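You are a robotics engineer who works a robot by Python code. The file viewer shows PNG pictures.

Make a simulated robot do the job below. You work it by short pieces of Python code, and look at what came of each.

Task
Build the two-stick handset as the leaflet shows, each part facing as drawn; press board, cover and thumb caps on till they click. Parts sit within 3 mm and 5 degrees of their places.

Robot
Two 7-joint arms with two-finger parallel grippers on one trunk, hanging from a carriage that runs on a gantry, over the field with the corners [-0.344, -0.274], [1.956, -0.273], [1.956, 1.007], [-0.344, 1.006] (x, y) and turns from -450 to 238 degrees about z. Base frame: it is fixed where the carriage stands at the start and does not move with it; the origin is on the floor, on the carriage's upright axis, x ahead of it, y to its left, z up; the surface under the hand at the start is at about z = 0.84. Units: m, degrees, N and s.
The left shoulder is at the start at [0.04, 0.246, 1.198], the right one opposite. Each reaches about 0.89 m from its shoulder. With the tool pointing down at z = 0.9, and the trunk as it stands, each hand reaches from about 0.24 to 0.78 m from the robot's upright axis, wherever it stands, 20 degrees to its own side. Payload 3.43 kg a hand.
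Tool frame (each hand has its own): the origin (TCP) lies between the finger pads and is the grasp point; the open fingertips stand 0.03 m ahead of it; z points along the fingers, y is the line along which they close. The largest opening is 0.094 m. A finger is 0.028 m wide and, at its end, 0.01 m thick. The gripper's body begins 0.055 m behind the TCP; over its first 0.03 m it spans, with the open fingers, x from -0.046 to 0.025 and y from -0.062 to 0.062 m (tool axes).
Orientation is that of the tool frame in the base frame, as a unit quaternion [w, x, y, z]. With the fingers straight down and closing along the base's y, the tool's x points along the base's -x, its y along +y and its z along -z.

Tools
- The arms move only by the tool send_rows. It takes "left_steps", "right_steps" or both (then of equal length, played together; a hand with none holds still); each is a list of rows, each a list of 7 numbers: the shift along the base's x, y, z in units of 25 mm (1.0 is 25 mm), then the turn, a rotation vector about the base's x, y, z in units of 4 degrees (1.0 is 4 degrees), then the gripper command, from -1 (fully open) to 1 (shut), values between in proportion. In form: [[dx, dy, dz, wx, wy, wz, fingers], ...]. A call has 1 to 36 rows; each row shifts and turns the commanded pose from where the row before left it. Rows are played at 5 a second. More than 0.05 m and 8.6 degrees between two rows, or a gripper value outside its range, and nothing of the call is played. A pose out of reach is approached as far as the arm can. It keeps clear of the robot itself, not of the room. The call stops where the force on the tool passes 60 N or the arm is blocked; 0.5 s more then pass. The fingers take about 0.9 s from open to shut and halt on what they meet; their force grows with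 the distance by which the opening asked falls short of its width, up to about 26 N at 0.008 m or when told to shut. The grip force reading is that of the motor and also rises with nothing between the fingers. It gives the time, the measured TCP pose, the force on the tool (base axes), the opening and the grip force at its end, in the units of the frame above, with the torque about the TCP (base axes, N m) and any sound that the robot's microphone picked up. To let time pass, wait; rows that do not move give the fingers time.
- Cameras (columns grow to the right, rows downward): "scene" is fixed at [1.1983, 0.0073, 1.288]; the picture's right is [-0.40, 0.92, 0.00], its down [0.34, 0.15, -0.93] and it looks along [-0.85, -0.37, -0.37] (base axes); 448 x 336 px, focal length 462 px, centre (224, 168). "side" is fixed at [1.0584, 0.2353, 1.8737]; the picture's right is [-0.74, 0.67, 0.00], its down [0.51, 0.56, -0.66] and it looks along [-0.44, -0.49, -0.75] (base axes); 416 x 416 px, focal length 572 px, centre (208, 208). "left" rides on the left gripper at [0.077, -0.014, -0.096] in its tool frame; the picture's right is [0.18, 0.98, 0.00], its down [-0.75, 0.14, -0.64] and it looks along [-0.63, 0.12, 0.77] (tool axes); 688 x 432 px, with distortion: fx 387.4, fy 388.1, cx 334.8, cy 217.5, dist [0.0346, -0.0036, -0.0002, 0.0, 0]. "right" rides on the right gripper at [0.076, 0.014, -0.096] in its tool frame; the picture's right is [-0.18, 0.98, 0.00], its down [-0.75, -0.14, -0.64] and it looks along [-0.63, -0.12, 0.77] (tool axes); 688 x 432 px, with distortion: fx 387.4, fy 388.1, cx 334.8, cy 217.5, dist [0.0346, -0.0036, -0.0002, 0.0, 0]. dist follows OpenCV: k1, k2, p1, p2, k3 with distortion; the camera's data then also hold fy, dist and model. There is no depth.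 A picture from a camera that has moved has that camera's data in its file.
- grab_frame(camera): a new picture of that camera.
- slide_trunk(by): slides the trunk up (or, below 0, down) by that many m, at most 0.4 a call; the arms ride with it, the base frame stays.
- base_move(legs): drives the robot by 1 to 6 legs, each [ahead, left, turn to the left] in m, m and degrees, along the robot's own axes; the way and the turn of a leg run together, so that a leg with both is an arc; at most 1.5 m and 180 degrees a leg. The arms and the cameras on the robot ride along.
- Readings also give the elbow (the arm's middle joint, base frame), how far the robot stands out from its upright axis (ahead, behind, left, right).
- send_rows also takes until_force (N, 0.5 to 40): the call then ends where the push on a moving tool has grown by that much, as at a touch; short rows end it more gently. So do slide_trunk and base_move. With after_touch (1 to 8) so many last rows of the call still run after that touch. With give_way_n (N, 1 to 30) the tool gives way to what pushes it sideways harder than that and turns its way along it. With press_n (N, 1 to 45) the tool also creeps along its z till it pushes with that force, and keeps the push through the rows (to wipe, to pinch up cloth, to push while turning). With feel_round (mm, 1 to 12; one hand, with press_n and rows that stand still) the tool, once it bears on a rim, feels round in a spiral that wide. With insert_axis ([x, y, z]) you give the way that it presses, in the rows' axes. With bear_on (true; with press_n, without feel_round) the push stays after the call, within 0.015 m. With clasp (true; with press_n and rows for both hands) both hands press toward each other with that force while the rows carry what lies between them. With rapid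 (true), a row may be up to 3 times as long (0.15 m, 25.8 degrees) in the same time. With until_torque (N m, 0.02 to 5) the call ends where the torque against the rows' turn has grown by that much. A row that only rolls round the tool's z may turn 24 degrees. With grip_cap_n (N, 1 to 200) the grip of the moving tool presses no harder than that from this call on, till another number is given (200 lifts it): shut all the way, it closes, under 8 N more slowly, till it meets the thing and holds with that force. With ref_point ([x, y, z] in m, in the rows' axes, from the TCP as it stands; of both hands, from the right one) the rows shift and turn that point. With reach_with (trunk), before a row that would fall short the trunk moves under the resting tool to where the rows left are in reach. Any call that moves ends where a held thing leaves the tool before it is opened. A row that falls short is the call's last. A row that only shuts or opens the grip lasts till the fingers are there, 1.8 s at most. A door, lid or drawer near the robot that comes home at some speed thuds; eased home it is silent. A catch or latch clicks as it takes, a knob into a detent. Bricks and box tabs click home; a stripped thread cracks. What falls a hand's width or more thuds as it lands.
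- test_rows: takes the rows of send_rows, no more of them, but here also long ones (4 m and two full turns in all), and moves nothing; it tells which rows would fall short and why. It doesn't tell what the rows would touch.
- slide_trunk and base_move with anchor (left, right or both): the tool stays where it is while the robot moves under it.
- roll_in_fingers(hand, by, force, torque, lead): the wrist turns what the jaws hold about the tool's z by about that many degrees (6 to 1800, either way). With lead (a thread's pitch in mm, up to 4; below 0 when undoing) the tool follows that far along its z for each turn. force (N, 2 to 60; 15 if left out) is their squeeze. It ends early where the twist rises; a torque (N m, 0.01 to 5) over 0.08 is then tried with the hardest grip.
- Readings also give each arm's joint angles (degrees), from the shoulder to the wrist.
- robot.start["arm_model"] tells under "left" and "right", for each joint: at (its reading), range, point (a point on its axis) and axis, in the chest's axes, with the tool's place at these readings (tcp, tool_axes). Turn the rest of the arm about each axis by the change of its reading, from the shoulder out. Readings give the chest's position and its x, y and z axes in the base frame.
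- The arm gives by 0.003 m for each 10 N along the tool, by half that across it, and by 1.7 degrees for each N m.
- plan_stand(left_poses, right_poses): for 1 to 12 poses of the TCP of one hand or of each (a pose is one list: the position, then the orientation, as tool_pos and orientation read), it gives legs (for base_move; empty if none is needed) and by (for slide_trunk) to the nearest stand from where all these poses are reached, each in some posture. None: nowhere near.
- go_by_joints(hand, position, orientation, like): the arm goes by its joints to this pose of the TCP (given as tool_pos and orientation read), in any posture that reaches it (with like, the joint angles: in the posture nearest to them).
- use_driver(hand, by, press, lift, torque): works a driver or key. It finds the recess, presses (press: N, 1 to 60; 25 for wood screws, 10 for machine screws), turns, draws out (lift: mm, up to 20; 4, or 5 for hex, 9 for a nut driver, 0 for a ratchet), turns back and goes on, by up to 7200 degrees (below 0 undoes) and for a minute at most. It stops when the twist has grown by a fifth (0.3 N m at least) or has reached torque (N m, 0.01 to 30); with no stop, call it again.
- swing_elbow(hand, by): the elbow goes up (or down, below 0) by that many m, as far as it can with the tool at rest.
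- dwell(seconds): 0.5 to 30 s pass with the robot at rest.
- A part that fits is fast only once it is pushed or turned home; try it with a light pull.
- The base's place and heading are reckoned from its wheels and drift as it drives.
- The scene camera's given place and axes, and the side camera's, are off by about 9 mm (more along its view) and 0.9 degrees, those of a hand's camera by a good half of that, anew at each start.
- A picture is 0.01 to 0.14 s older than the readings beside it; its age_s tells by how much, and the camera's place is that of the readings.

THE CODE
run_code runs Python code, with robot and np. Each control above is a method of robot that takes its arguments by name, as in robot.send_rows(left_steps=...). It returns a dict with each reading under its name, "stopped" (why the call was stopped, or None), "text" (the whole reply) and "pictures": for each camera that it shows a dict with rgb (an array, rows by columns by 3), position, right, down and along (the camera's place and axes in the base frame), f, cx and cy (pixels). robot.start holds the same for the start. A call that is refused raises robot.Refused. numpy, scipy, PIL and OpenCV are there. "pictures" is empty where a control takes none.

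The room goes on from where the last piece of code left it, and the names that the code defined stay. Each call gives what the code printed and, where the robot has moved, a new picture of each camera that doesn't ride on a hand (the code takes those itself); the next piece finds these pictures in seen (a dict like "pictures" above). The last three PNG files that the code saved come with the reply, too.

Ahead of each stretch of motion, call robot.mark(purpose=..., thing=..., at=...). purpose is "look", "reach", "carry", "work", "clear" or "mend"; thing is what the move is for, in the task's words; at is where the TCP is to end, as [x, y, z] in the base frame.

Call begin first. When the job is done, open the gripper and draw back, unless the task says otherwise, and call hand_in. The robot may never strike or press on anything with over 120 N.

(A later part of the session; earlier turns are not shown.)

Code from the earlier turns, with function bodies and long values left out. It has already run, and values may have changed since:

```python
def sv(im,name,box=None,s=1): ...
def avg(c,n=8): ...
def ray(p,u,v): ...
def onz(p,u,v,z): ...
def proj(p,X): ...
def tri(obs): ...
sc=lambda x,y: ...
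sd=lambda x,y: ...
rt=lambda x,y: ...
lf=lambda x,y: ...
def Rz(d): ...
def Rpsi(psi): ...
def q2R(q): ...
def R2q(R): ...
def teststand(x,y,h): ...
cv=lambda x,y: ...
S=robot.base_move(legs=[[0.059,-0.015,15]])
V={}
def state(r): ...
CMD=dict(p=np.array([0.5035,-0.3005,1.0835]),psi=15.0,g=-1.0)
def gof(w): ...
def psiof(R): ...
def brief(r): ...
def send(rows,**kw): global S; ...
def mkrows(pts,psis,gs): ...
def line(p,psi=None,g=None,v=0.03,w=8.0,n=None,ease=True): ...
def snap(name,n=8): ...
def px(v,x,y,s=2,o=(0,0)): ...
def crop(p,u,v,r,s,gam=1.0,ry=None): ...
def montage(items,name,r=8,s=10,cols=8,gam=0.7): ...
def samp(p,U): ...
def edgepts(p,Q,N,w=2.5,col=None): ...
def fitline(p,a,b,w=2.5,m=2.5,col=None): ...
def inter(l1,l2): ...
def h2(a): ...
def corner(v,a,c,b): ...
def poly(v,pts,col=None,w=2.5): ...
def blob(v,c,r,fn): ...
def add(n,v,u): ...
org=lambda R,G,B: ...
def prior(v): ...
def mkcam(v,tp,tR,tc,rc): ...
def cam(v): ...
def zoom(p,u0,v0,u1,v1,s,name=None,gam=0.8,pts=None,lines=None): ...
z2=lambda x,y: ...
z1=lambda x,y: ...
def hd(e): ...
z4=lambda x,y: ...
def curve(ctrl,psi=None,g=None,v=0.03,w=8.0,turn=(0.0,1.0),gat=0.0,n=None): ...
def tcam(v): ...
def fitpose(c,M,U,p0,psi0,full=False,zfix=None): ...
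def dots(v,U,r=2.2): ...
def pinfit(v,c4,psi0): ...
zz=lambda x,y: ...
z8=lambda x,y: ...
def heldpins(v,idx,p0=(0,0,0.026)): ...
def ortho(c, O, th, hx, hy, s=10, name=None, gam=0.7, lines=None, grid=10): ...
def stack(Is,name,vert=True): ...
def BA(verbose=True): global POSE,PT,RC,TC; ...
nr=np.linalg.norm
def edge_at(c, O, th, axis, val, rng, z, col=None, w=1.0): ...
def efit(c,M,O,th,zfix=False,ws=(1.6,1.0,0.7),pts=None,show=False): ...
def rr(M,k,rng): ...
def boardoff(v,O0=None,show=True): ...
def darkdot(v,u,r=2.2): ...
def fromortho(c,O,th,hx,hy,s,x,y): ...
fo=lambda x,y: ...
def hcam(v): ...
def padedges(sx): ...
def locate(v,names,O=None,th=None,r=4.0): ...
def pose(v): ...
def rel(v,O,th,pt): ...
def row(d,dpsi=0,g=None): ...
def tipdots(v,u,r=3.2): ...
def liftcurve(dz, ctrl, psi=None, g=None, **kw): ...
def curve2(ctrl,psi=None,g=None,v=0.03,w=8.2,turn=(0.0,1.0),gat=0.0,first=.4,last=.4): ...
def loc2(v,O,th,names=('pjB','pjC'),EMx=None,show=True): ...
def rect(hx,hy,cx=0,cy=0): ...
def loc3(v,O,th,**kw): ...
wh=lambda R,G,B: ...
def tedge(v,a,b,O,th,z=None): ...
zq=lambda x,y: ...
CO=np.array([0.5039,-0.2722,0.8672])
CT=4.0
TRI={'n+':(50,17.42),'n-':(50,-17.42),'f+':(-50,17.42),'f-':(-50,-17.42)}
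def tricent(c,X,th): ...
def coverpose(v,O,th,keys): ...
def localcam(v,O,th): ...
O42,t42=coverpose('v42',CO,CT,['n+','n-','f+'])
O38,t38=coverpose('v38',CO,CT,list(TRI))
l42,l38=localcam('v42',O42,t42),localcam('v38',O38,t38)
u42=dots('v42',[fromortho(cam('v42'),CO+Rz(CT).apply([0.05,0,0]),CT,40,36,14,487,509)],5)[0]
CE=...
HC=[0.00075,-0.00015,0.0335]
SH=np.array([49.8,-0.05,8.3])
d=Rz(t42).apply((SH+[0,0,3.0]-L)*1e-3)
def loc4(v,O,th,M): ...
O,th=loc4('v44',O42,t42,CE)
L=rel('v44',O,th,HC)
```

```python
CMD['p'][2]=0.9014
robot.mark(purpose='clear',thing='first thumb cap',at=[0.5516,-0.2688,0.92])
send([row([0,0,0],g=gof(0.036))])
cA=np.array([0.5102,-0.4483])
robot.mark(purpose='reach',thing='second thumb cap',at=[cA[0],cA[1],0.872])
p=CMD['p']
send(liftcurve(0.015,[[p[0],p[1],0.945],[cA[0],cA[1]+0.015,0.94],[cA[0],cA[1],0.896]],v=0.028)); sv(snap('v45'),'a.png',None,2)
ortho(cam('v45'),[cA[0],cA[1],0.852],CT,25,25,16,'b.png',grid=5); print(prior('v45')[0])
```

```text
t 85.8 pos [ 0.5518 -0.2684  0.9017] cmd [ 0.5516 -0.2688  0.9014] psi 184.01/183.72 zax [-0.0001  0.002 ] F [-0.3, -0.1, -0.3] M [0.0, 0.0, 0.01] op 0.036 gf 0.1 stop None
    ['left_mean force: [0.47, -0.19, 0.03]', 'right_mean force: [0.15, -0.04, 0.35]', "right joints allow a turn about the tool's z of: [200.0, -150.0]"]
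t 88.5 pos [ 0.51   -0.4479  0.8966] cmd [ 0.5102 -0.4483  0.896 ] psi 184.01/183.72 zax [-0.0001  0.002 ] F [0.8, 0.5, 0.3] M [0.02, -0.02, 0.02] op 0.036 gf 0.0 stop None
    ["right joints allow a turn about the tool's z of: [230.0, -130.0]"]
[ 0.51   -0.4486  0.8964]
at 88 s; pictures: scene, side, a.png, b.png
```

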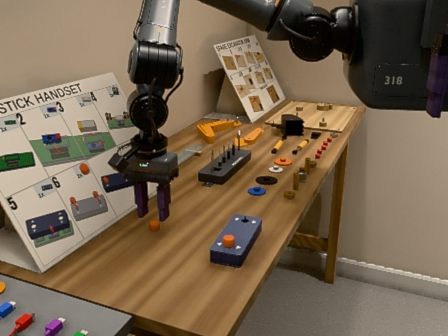

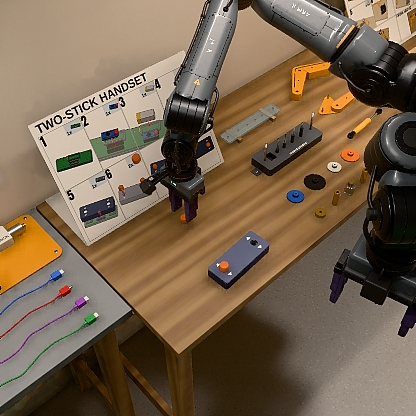

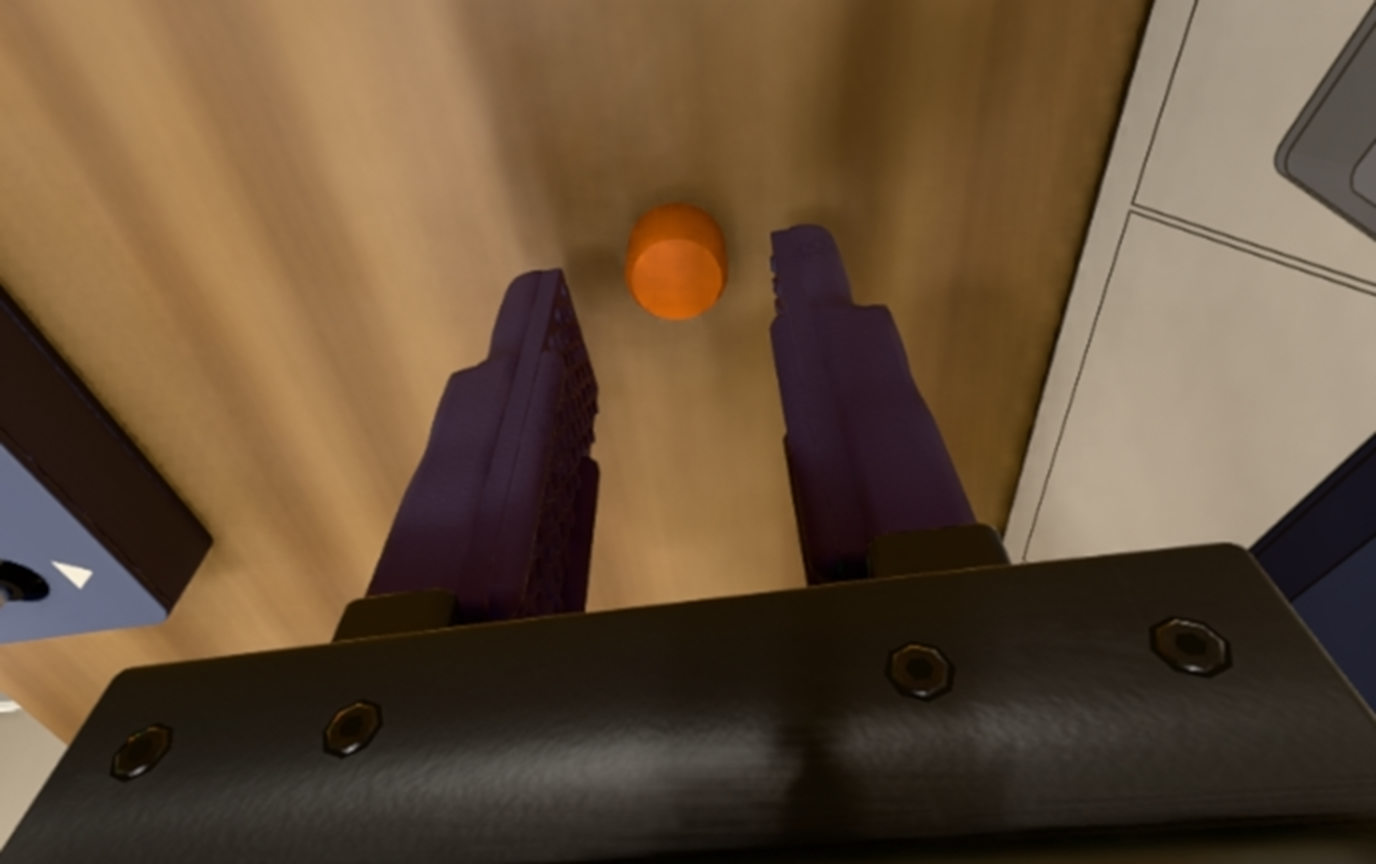

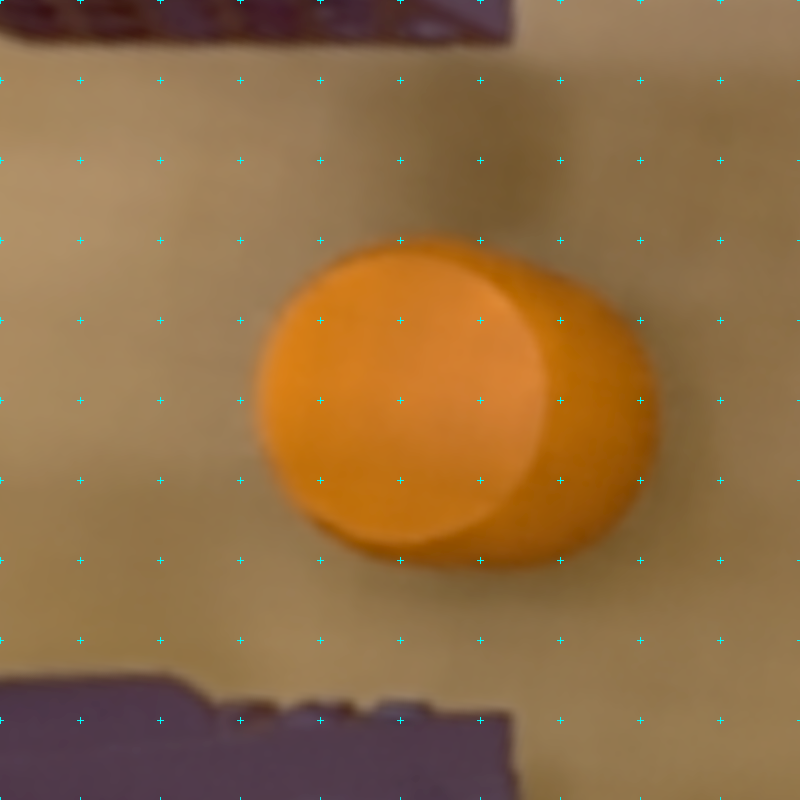

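```python
send(line([cA[0]-0.0003,cA[1],0.8718],v=0.011)); snap('v46')
u=blob('v46',(665,320),45,org); X=onz(hcam('v46'),*u,-0.027); print(X); assert nr(X[:2])<0.004
send([row([0,0,0],g=1)]); assert 0.018<S['right_opening']<0.022
CO=np.array([0.5029,-0.2724,0.866]); CT=4.25
T=CO+Rz(CT).apply([-0.0509,0,0]); T[2]=0.940
robot.mark(purpose='carry',thing='second thumb cap',at=[T[0],T[1],0.901])
p=CMD['p']
send(curve2([[p[0],p[1],0.945],[T[0]+0.01,T[1]-0.04,0.955],T],v=0.028)); sv(snap('v47'),'a.png',None,2)
ortho(cam('v47'),CO+Rz(CT).apply([-0.05,0,0]),CT,40,36,12,'b.png',grid=10,gam=.6)
stack([ortho(hcam(v),[0,0,-0.020],-90,22,15,16,grid=5) for v in ['v42','v47']],'c.png')
```

```text
t 89.6 pos [ 0.5086 -0.4479  0.8731] cmd [ 0.5099 -0.4483  0.8718] psi 184.01/183.72 zax [-0.0001  0.002 ] F [0.1, -0.4, -0.2] M [-0.02, 0.0, 0.02] op 0.036 gf 0.2 stop None
    ["right joints allow a turn about the tool's z of: [230.0, -130.0]"]
[ 0.0016 -0.0029 -0.027 ]
t 90.6 pos [ 0.5086 -0.448   0.8731] cmd [ 0.5099 -0.4483  0.8718] psi 184.01/183.72 zax [-0.0001  0.002 ] F [0.0, 0.0, 0.0] M [-0.02, 0.0, -0.01] op 0.0198 gf 25.8 stop None
    ['left_mean force: [-0.47, 0.01, -0.07]', 'right_mean force: [0.05, -0.21, 0.04]', "right joints allow a turn about the tool's z of: [230.0, -130.0]"]
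t 92.9 pos [ 0.4528 -0.2769  0.9418] cmd [ 0.4521 -0.2762  0.94  ] psi 184.01/183.72 zax [-0.0001  0.002 ] F [-1.1, -0.4, -0.6] M [0.0, 0.01, 0.03] op 0.0198 gf 25.8 stop None
    ["right joints allow a turn about the tool's z of: [190.0, -150.0]"]
at 93 s; pictures: scene, side, a.png, b.png, c.png
```

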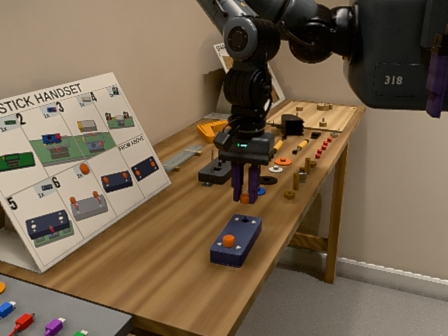

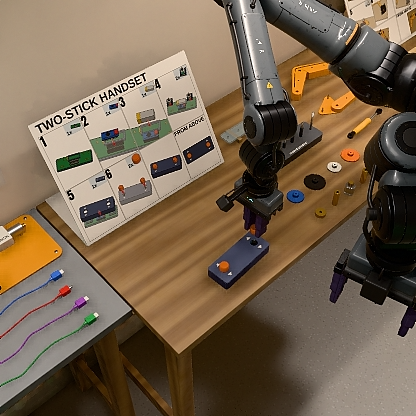

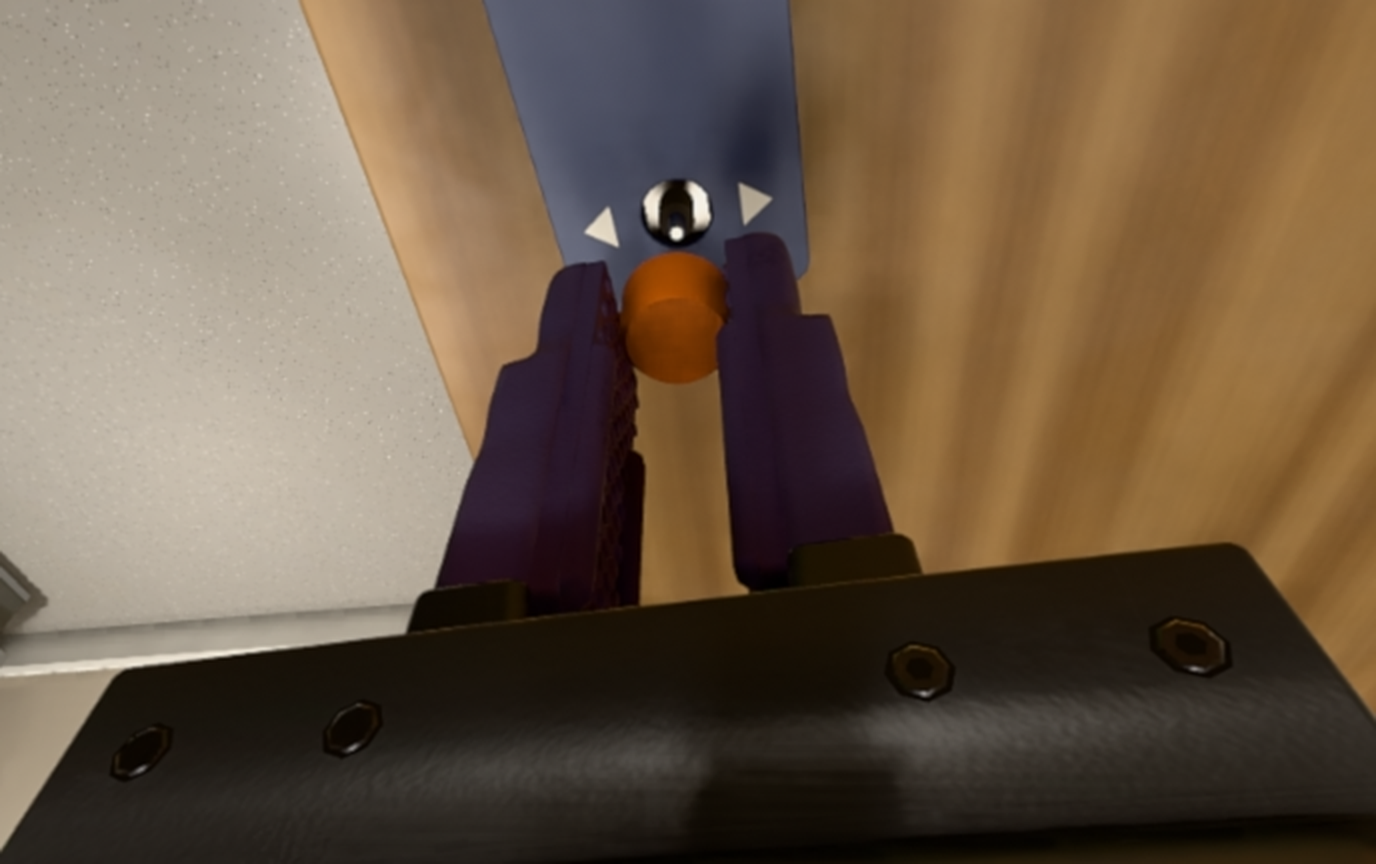

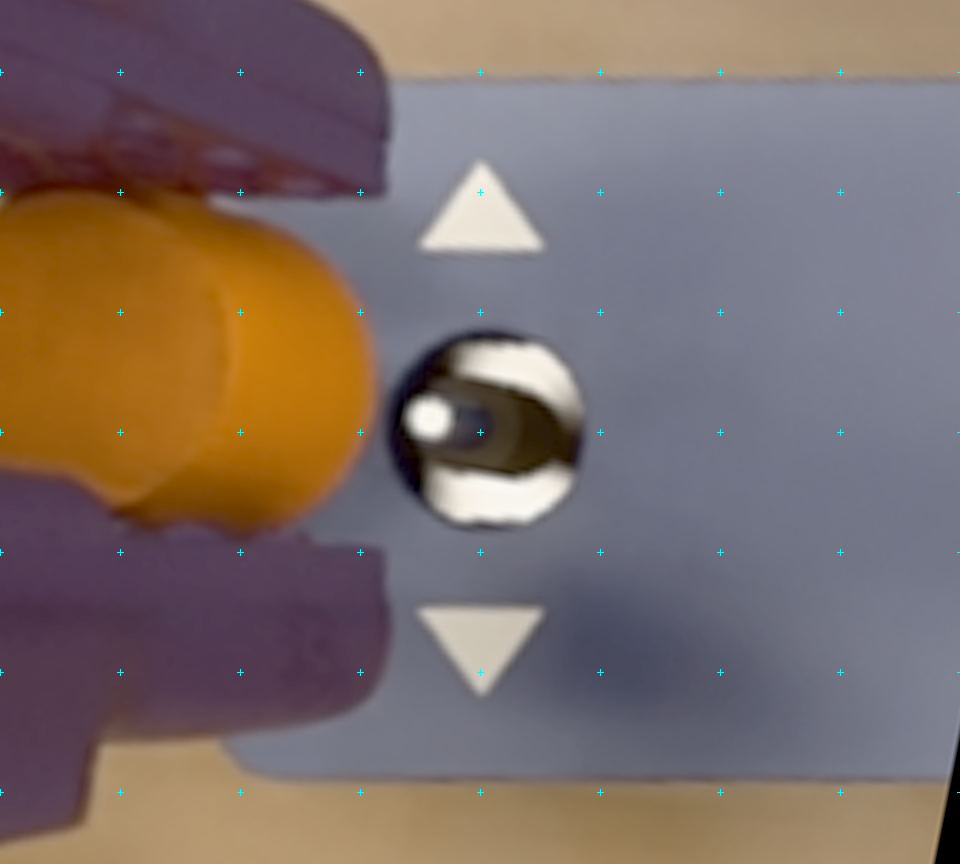

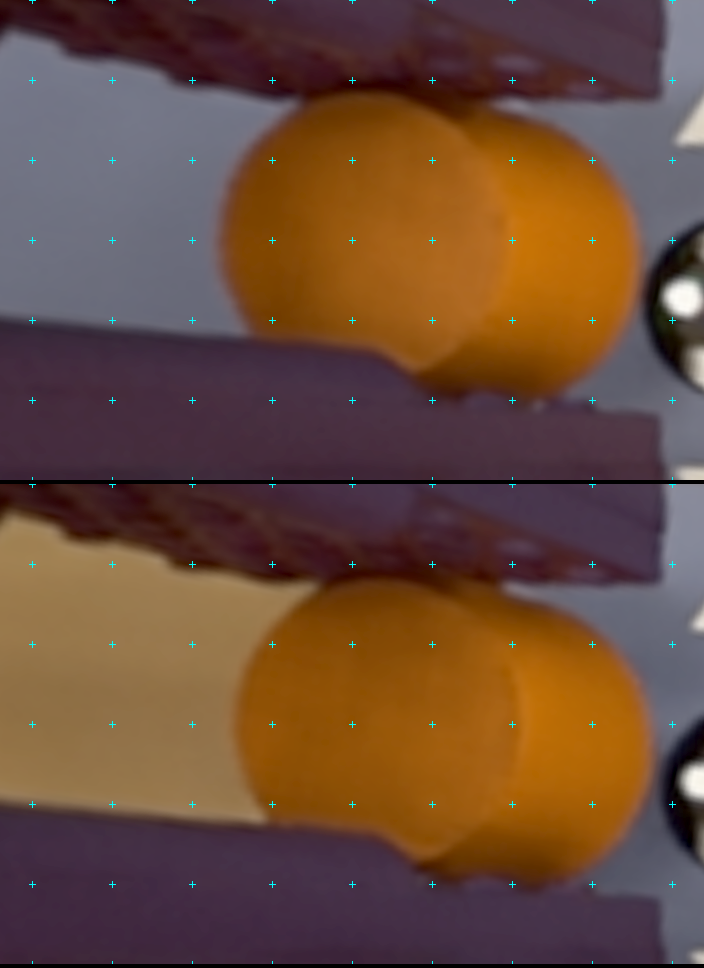

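```python
HC=[0.0013,-0.00015,0.0341]
CF={'e+':('y',29.04,(-42,-12),0,(1,0,-.5)),'e-':('y',-29.3,(-46,-16),0,(-1,0,.5))}
c=cam('v47'); pts=[(np.array([*TRI[k],0.]),tricent(c,CO+Rz(CT).apply(np.array([*TRI[k],0])*1e-3),CT)) for k in ['f+','f-']]
O47,t47=efit(c,CF,CO,CT,pts=pts,show=True); print(O47,t47)
u=dots('v47',[fromortho(c,CO+Rz(CT).apply([-0.05,0,0]),CT,40,36,12,429,416)],5)[0]; SH=onz(localcam('v47',O47,t47),*u,0.0083)*1e3; print(SH)
e=('x',-41.6,(-2.2,-0.8),0,(1,1,1)); t,m,g,ok=edge_at(c,O47,t47,*e); print(m,g); CF['hx']=('x',float(np.median(m)),*e[2:])
L=rel('v47',O47,t47,HC); d=Rz(t47).apply((SH+[0,0,3.5]-L)*1e-3); print(d)
send(line(CMD['p']+d,v=0.011)); snap('v48')
O,th=loc4('v48',O47,t47,CF); L=rel('v48',O,th,HC); print(L-SH)
ortho(cam('v48'),O+Rz(th).apply([-0.05,0,0]),th,40,36,12,'b.png',grid=10,gam=.6,lines=[[(30,29.04),(0,29.04)],[(30,-29.3),(0,-29.3)],[(CF['hx'][1]+50,-4),(CF['hx'][1]+50,4)]])
```

```text
e+ -0.00(0.04,75)  e- -0.00(0.05,75)  
[ 0.5035 -0.2722  0.8673] 4.142716084135922
[-50.268   0.028   8.3  ]
[-41.68 -41.56 -41.48 -41.44] [78.8521 78.8995 78.59   72.6174]
point in base mm [-49.0635  -0.2823  40.4707] dpsi -0.06 tilt [0.0016 0.0028] tcp [ 0.4533 -0.2763  0.9419]
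[-0.0012  0.0002 -0.0287]
t 94.2 pos [ 0.4501 -0.2756  0.9119] cmd [ 0.4509 -0.2759  0.9113] psi 184.01/183.72 zax [-0.0001  0.002 ] F [-0.2, -0.4, -0.5] M [0.0, 0.02, -0.02] op 0.0198 gf 25.8 stop None
    ["right joints allow a turn about the tool's z of: [190.0, -150.0]"]
e+ -0.00(0.04,75)  e- -0.00(0.03,75)  hx 0.01(0.09,4)  
cover [ 0.503  -0.2722  0.8659] 4.1095449375637605
point in base mm [-50.935   -0.2696  11.832 ] dpsi -0.06 tilt [0.0015 0.0019] tcp [ 0.4508 -0.2764  0.9118]
[-0.6669 -0.2976  3.532 ]
at 94 s; pictures: scene, side, b.png
```

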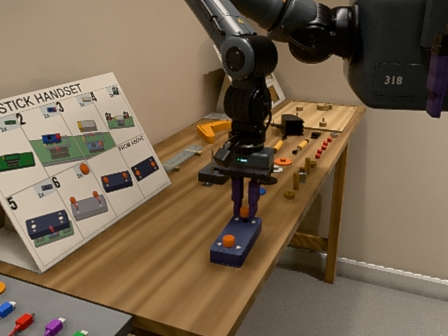

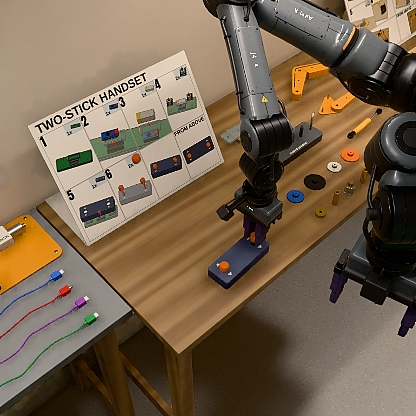

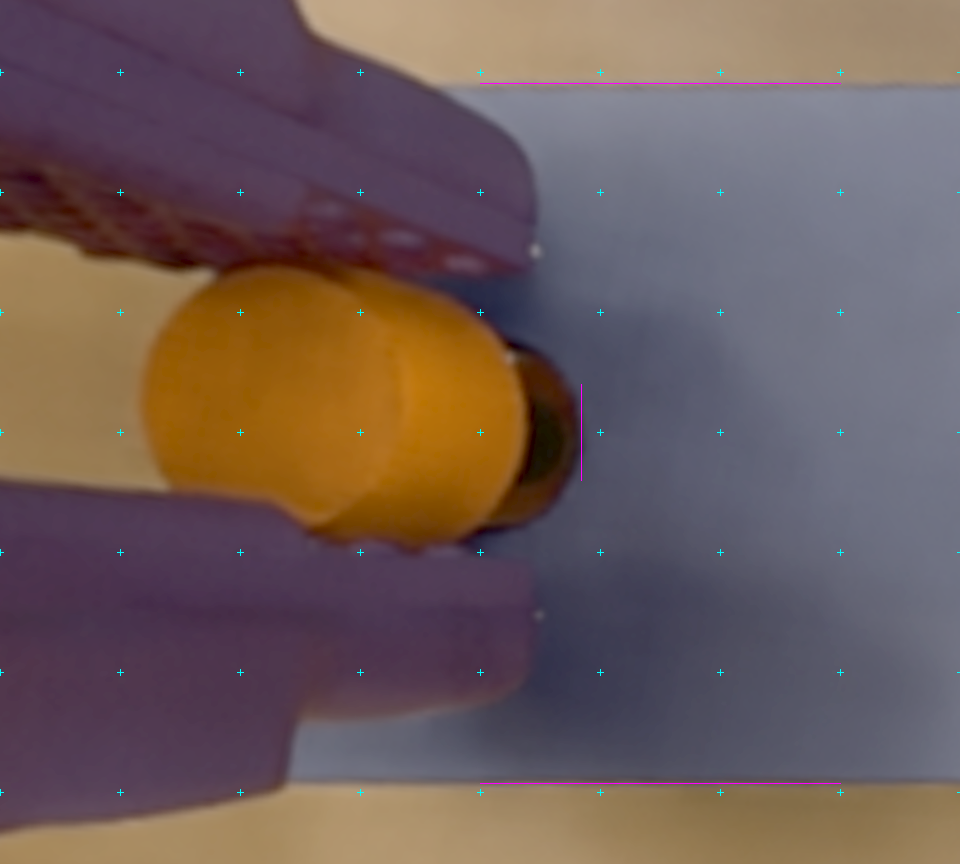

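```python
send([row(Rz(th).apply([0.0006,0.0003,-0.0018]))]); snap('v49')
O,th=loc4('v49',O,th,CF); L=rel('v49',O,th,HC); print(L-SH)
ortho(cam('v49'),O+Rz(th).apply([-0.05,0,0]),th,40,36,12,'b.png',grid=10,gam=.6,lines=[[(30,29.04),(0,29.04)],[(30,-29.3),(0,-29.3)],[(CF['hx'][1]+50,-4),(CF['hx'][1]+50,4)]])
```

```text
t 94.7 pos [ 0.4519 -0.2749  0.9109] cmd [ 0.4515 -0.2756  0.9095] psi 184.01/183.72 zax [-0.0001  0.002 ] F [-0.9, 0.2, -0.2] M [0.0, 0.0, 0.01] op 0.0198 gf 25.9 stop None
    ["right joints allow a turn about the tool's z of: [190.0, -150.0]"]
e+ 0.00(0.04,75)  e- -0.00(0.04,75)  hx 0.00(0.09,4)  
cover [ 0.5037 -0.2716  0.866 ] 4.135064365684338
point in base mm [-50.2964  -0.0246  10.4713] dpsi -0.05 tilt [0.0009 0.0011] tcp [ 0.4522 -0.2755  0.9105]
[-0.0284 -0.0526  2.1713]
at 95 s; pictures: scene, side, b.png
```

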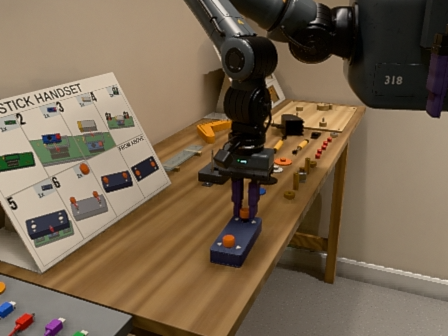

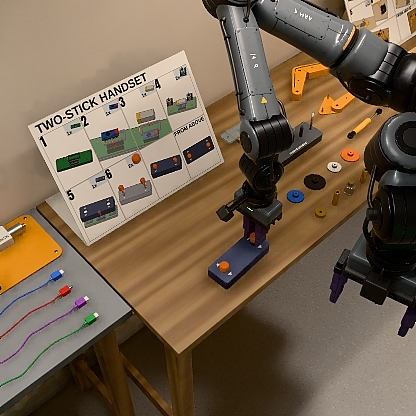

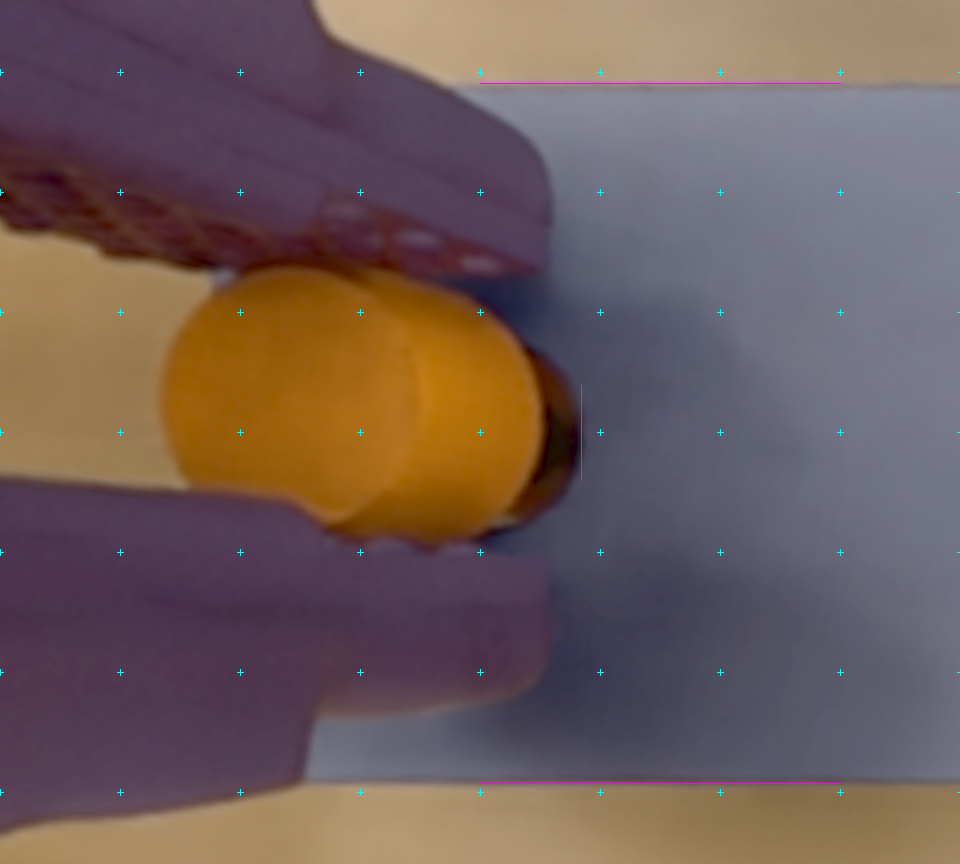

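```python
robot.mark(purpose='work',thing='second thumb cap',at=[0.4515,-0.2756,0.902])
send([row([0,0,-0.0014])]*11,until_force=11); snap('v50')
O5,th5=efit(cam('v50'),{k:CF[k] for k in ['e+','e-']},O,th,ws=(2,1,.7),pts=[(np.array([-50.,0,0]),proj(cam('v50'),O+Rz(th).apply([-.05,0,0]))[0])]); L=rel('v50',O5,th5,HC); print(L-SH)
stack([zoom(V['v50'],250,50,430,220,4.5,gam=.6),zoom(avg('scene'),200,195,275,270,10)],'b.png',False)
```

```text
t 97.2 pos [ 0.4519 -0.2753  0.9029] cmd [ 0.4515 -0.2756  0.8941] psi 184.01/183.72 zax [0.0019 0.0021] F [0.4, 1.0, 3.5] M [0.06, -0.03, -0.01] op 0.0198 gf 26.2 stop stopped in row 10 (right hand): the force on the tool changed by as much as was asked; the commanded pose now lies on the row's line, as far along as the tool got
    ["right joints allow a turn about the tool's z of: [190.0, -150.0]", 'heard: snap', "stopped in row 10 (right hand): the force on the tool changed by as much as was asked; the commanded pose now lies on the row's line, as far along as the tool got"]
point in base mm [-50.1294   0.0788   2.3081] dpsi 0.17 tilt [0.0027 0.0016] tcp [ 0.4522 -0.2757  0.9021]
[ 0.1387  0.0509 -5.9919]
at 97 s; pictures: scene, side, b.png
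```

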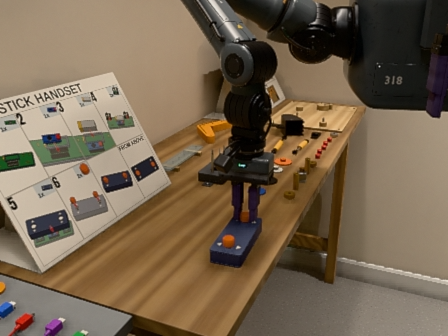

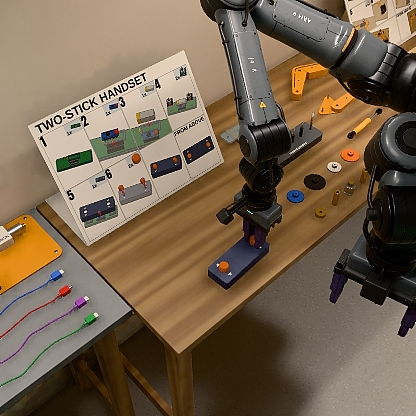

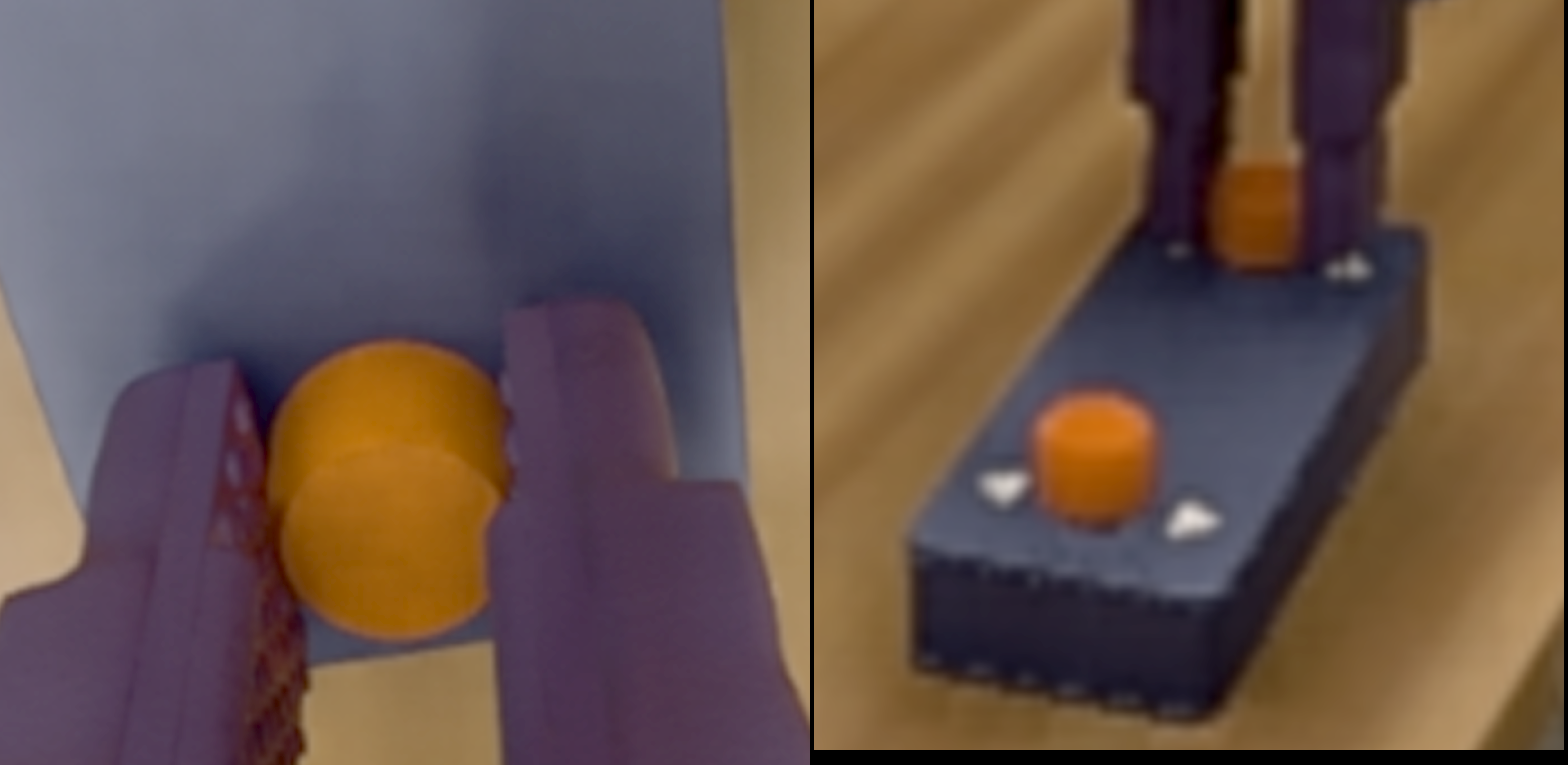

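```python
CMD['p'][2]=0.9012
robot.mark(purpose='clear',thing='second thumb cap',at=[0.56,-0.272,1.02])
send([row([0,0,0.0008],g=gof(0.04)),row([0,0,0],g=gof(0.04))])
p=CMD['p']
send(liftcurve(0.018,[[p[0],p[1],0.99],[0.56,-0.272,1.02]],None,-1,gat=0.1)); sv(snap('v51'),'a.png',None,2)
stack([zoom(avg('side'),195,220,285,300,8),zoom(avg('scene'),195,195,280,275,8)],'b.png',False)
```

```text
t 98.1 pos [ 0.4519 -0.2753  0.9029] cmd [ 0.4515 -0.2756  0.902 ] psi 184.01/183.72 zax [0.0019 0.0021] F [0.8, -0.3, -1.0] M [-0.01, 0.0, 0.01] op 0.04 gf 0.0 stop None
    ["right joints allow a turn about the tool's z of: [190.0, -150.0]"]
t 100.3 pos [ 0.5599 -0.2709  1.0203] cmd [ 0.56  -0.272  1.02 ] psi 184.13/183.72 zax [-0.006  -0.0002] F [0.3, 0.6, 0.8] M [-0.04, -0.01, 0.02] op 0.094 gf 0.2 stop None
    ["right joints allow a turn about the tool's z of: [200.0, -150.0]"]
at 100 s; pictures: scene, side, a.png, b.png
```

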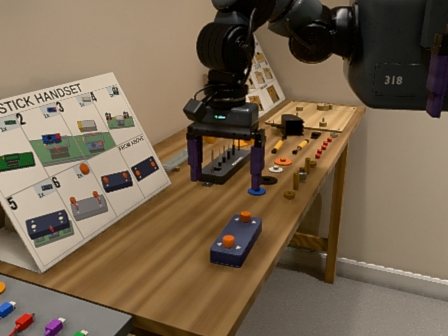

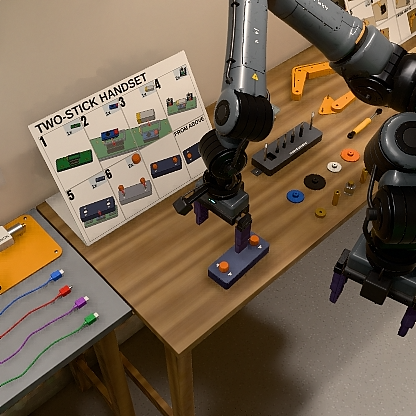

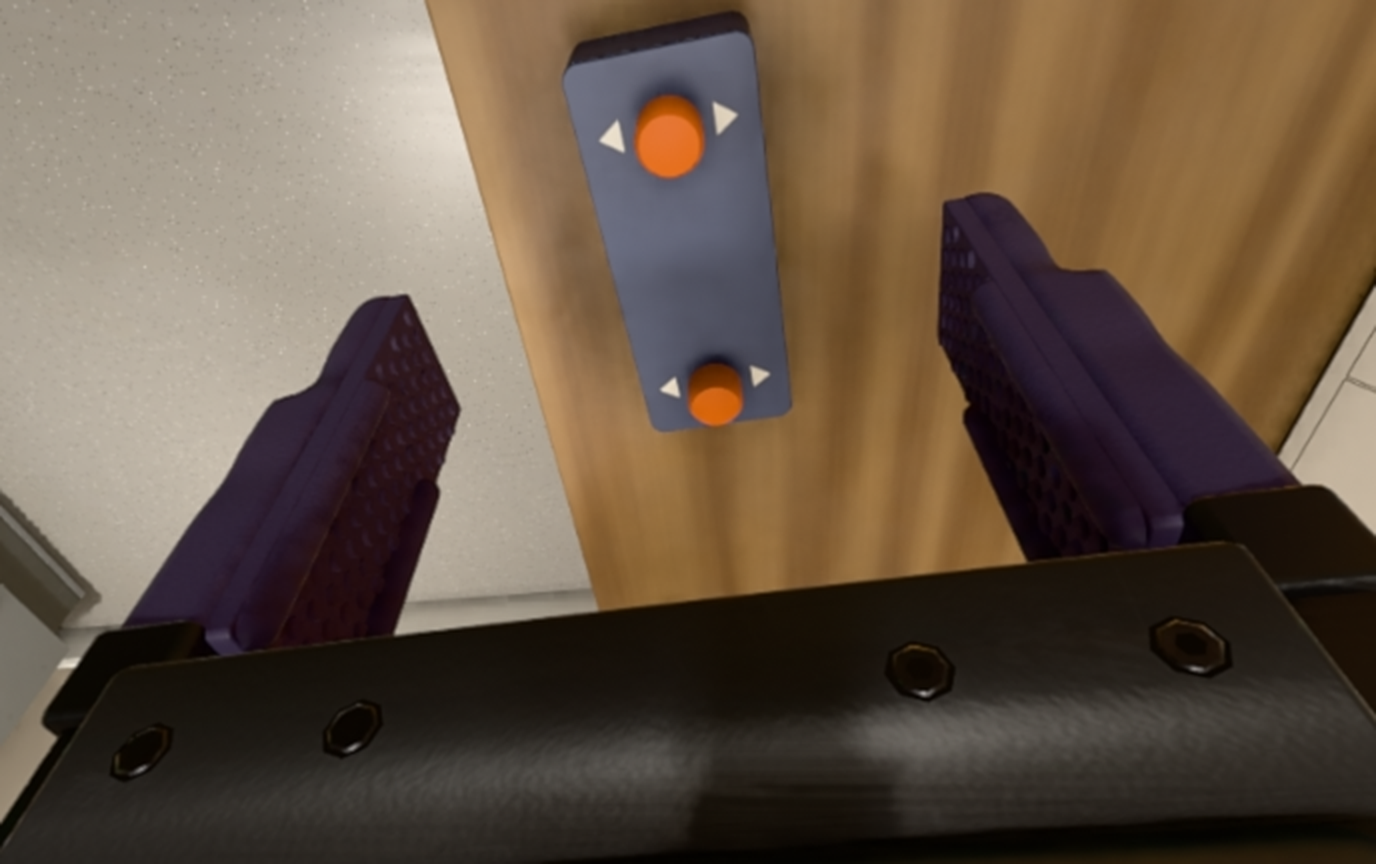

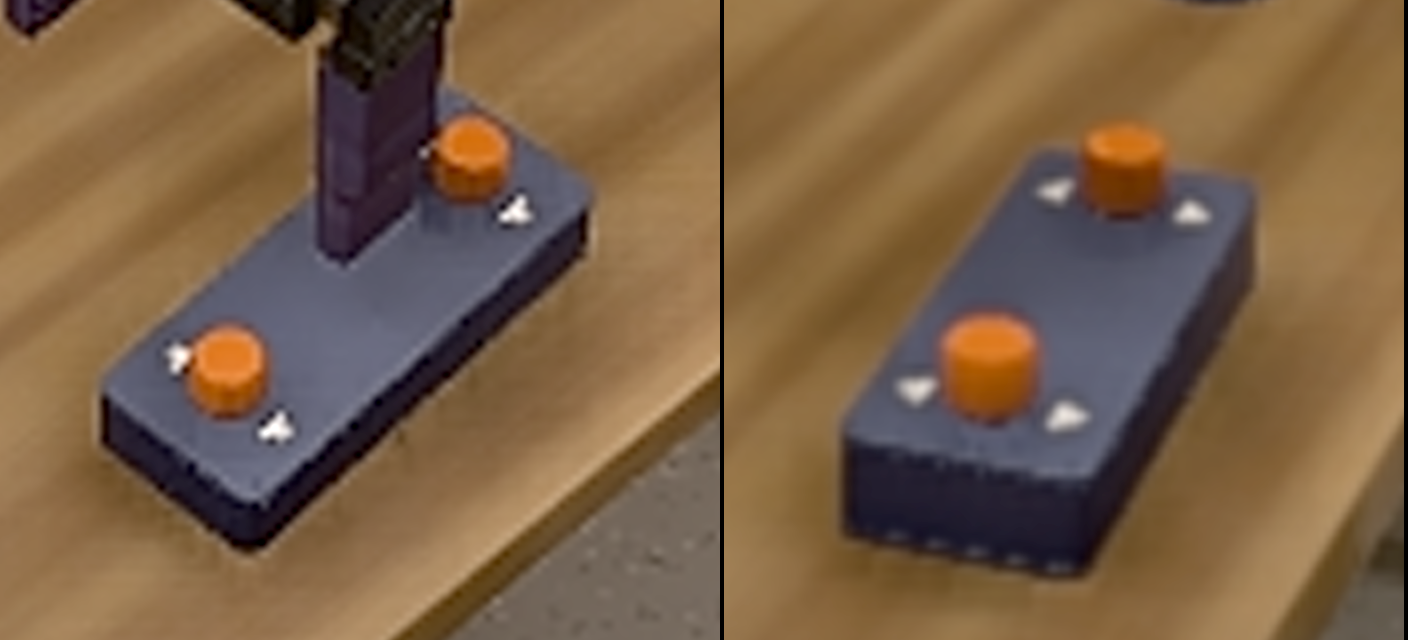

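Request:
hand_in()

```text
Handed in.
```

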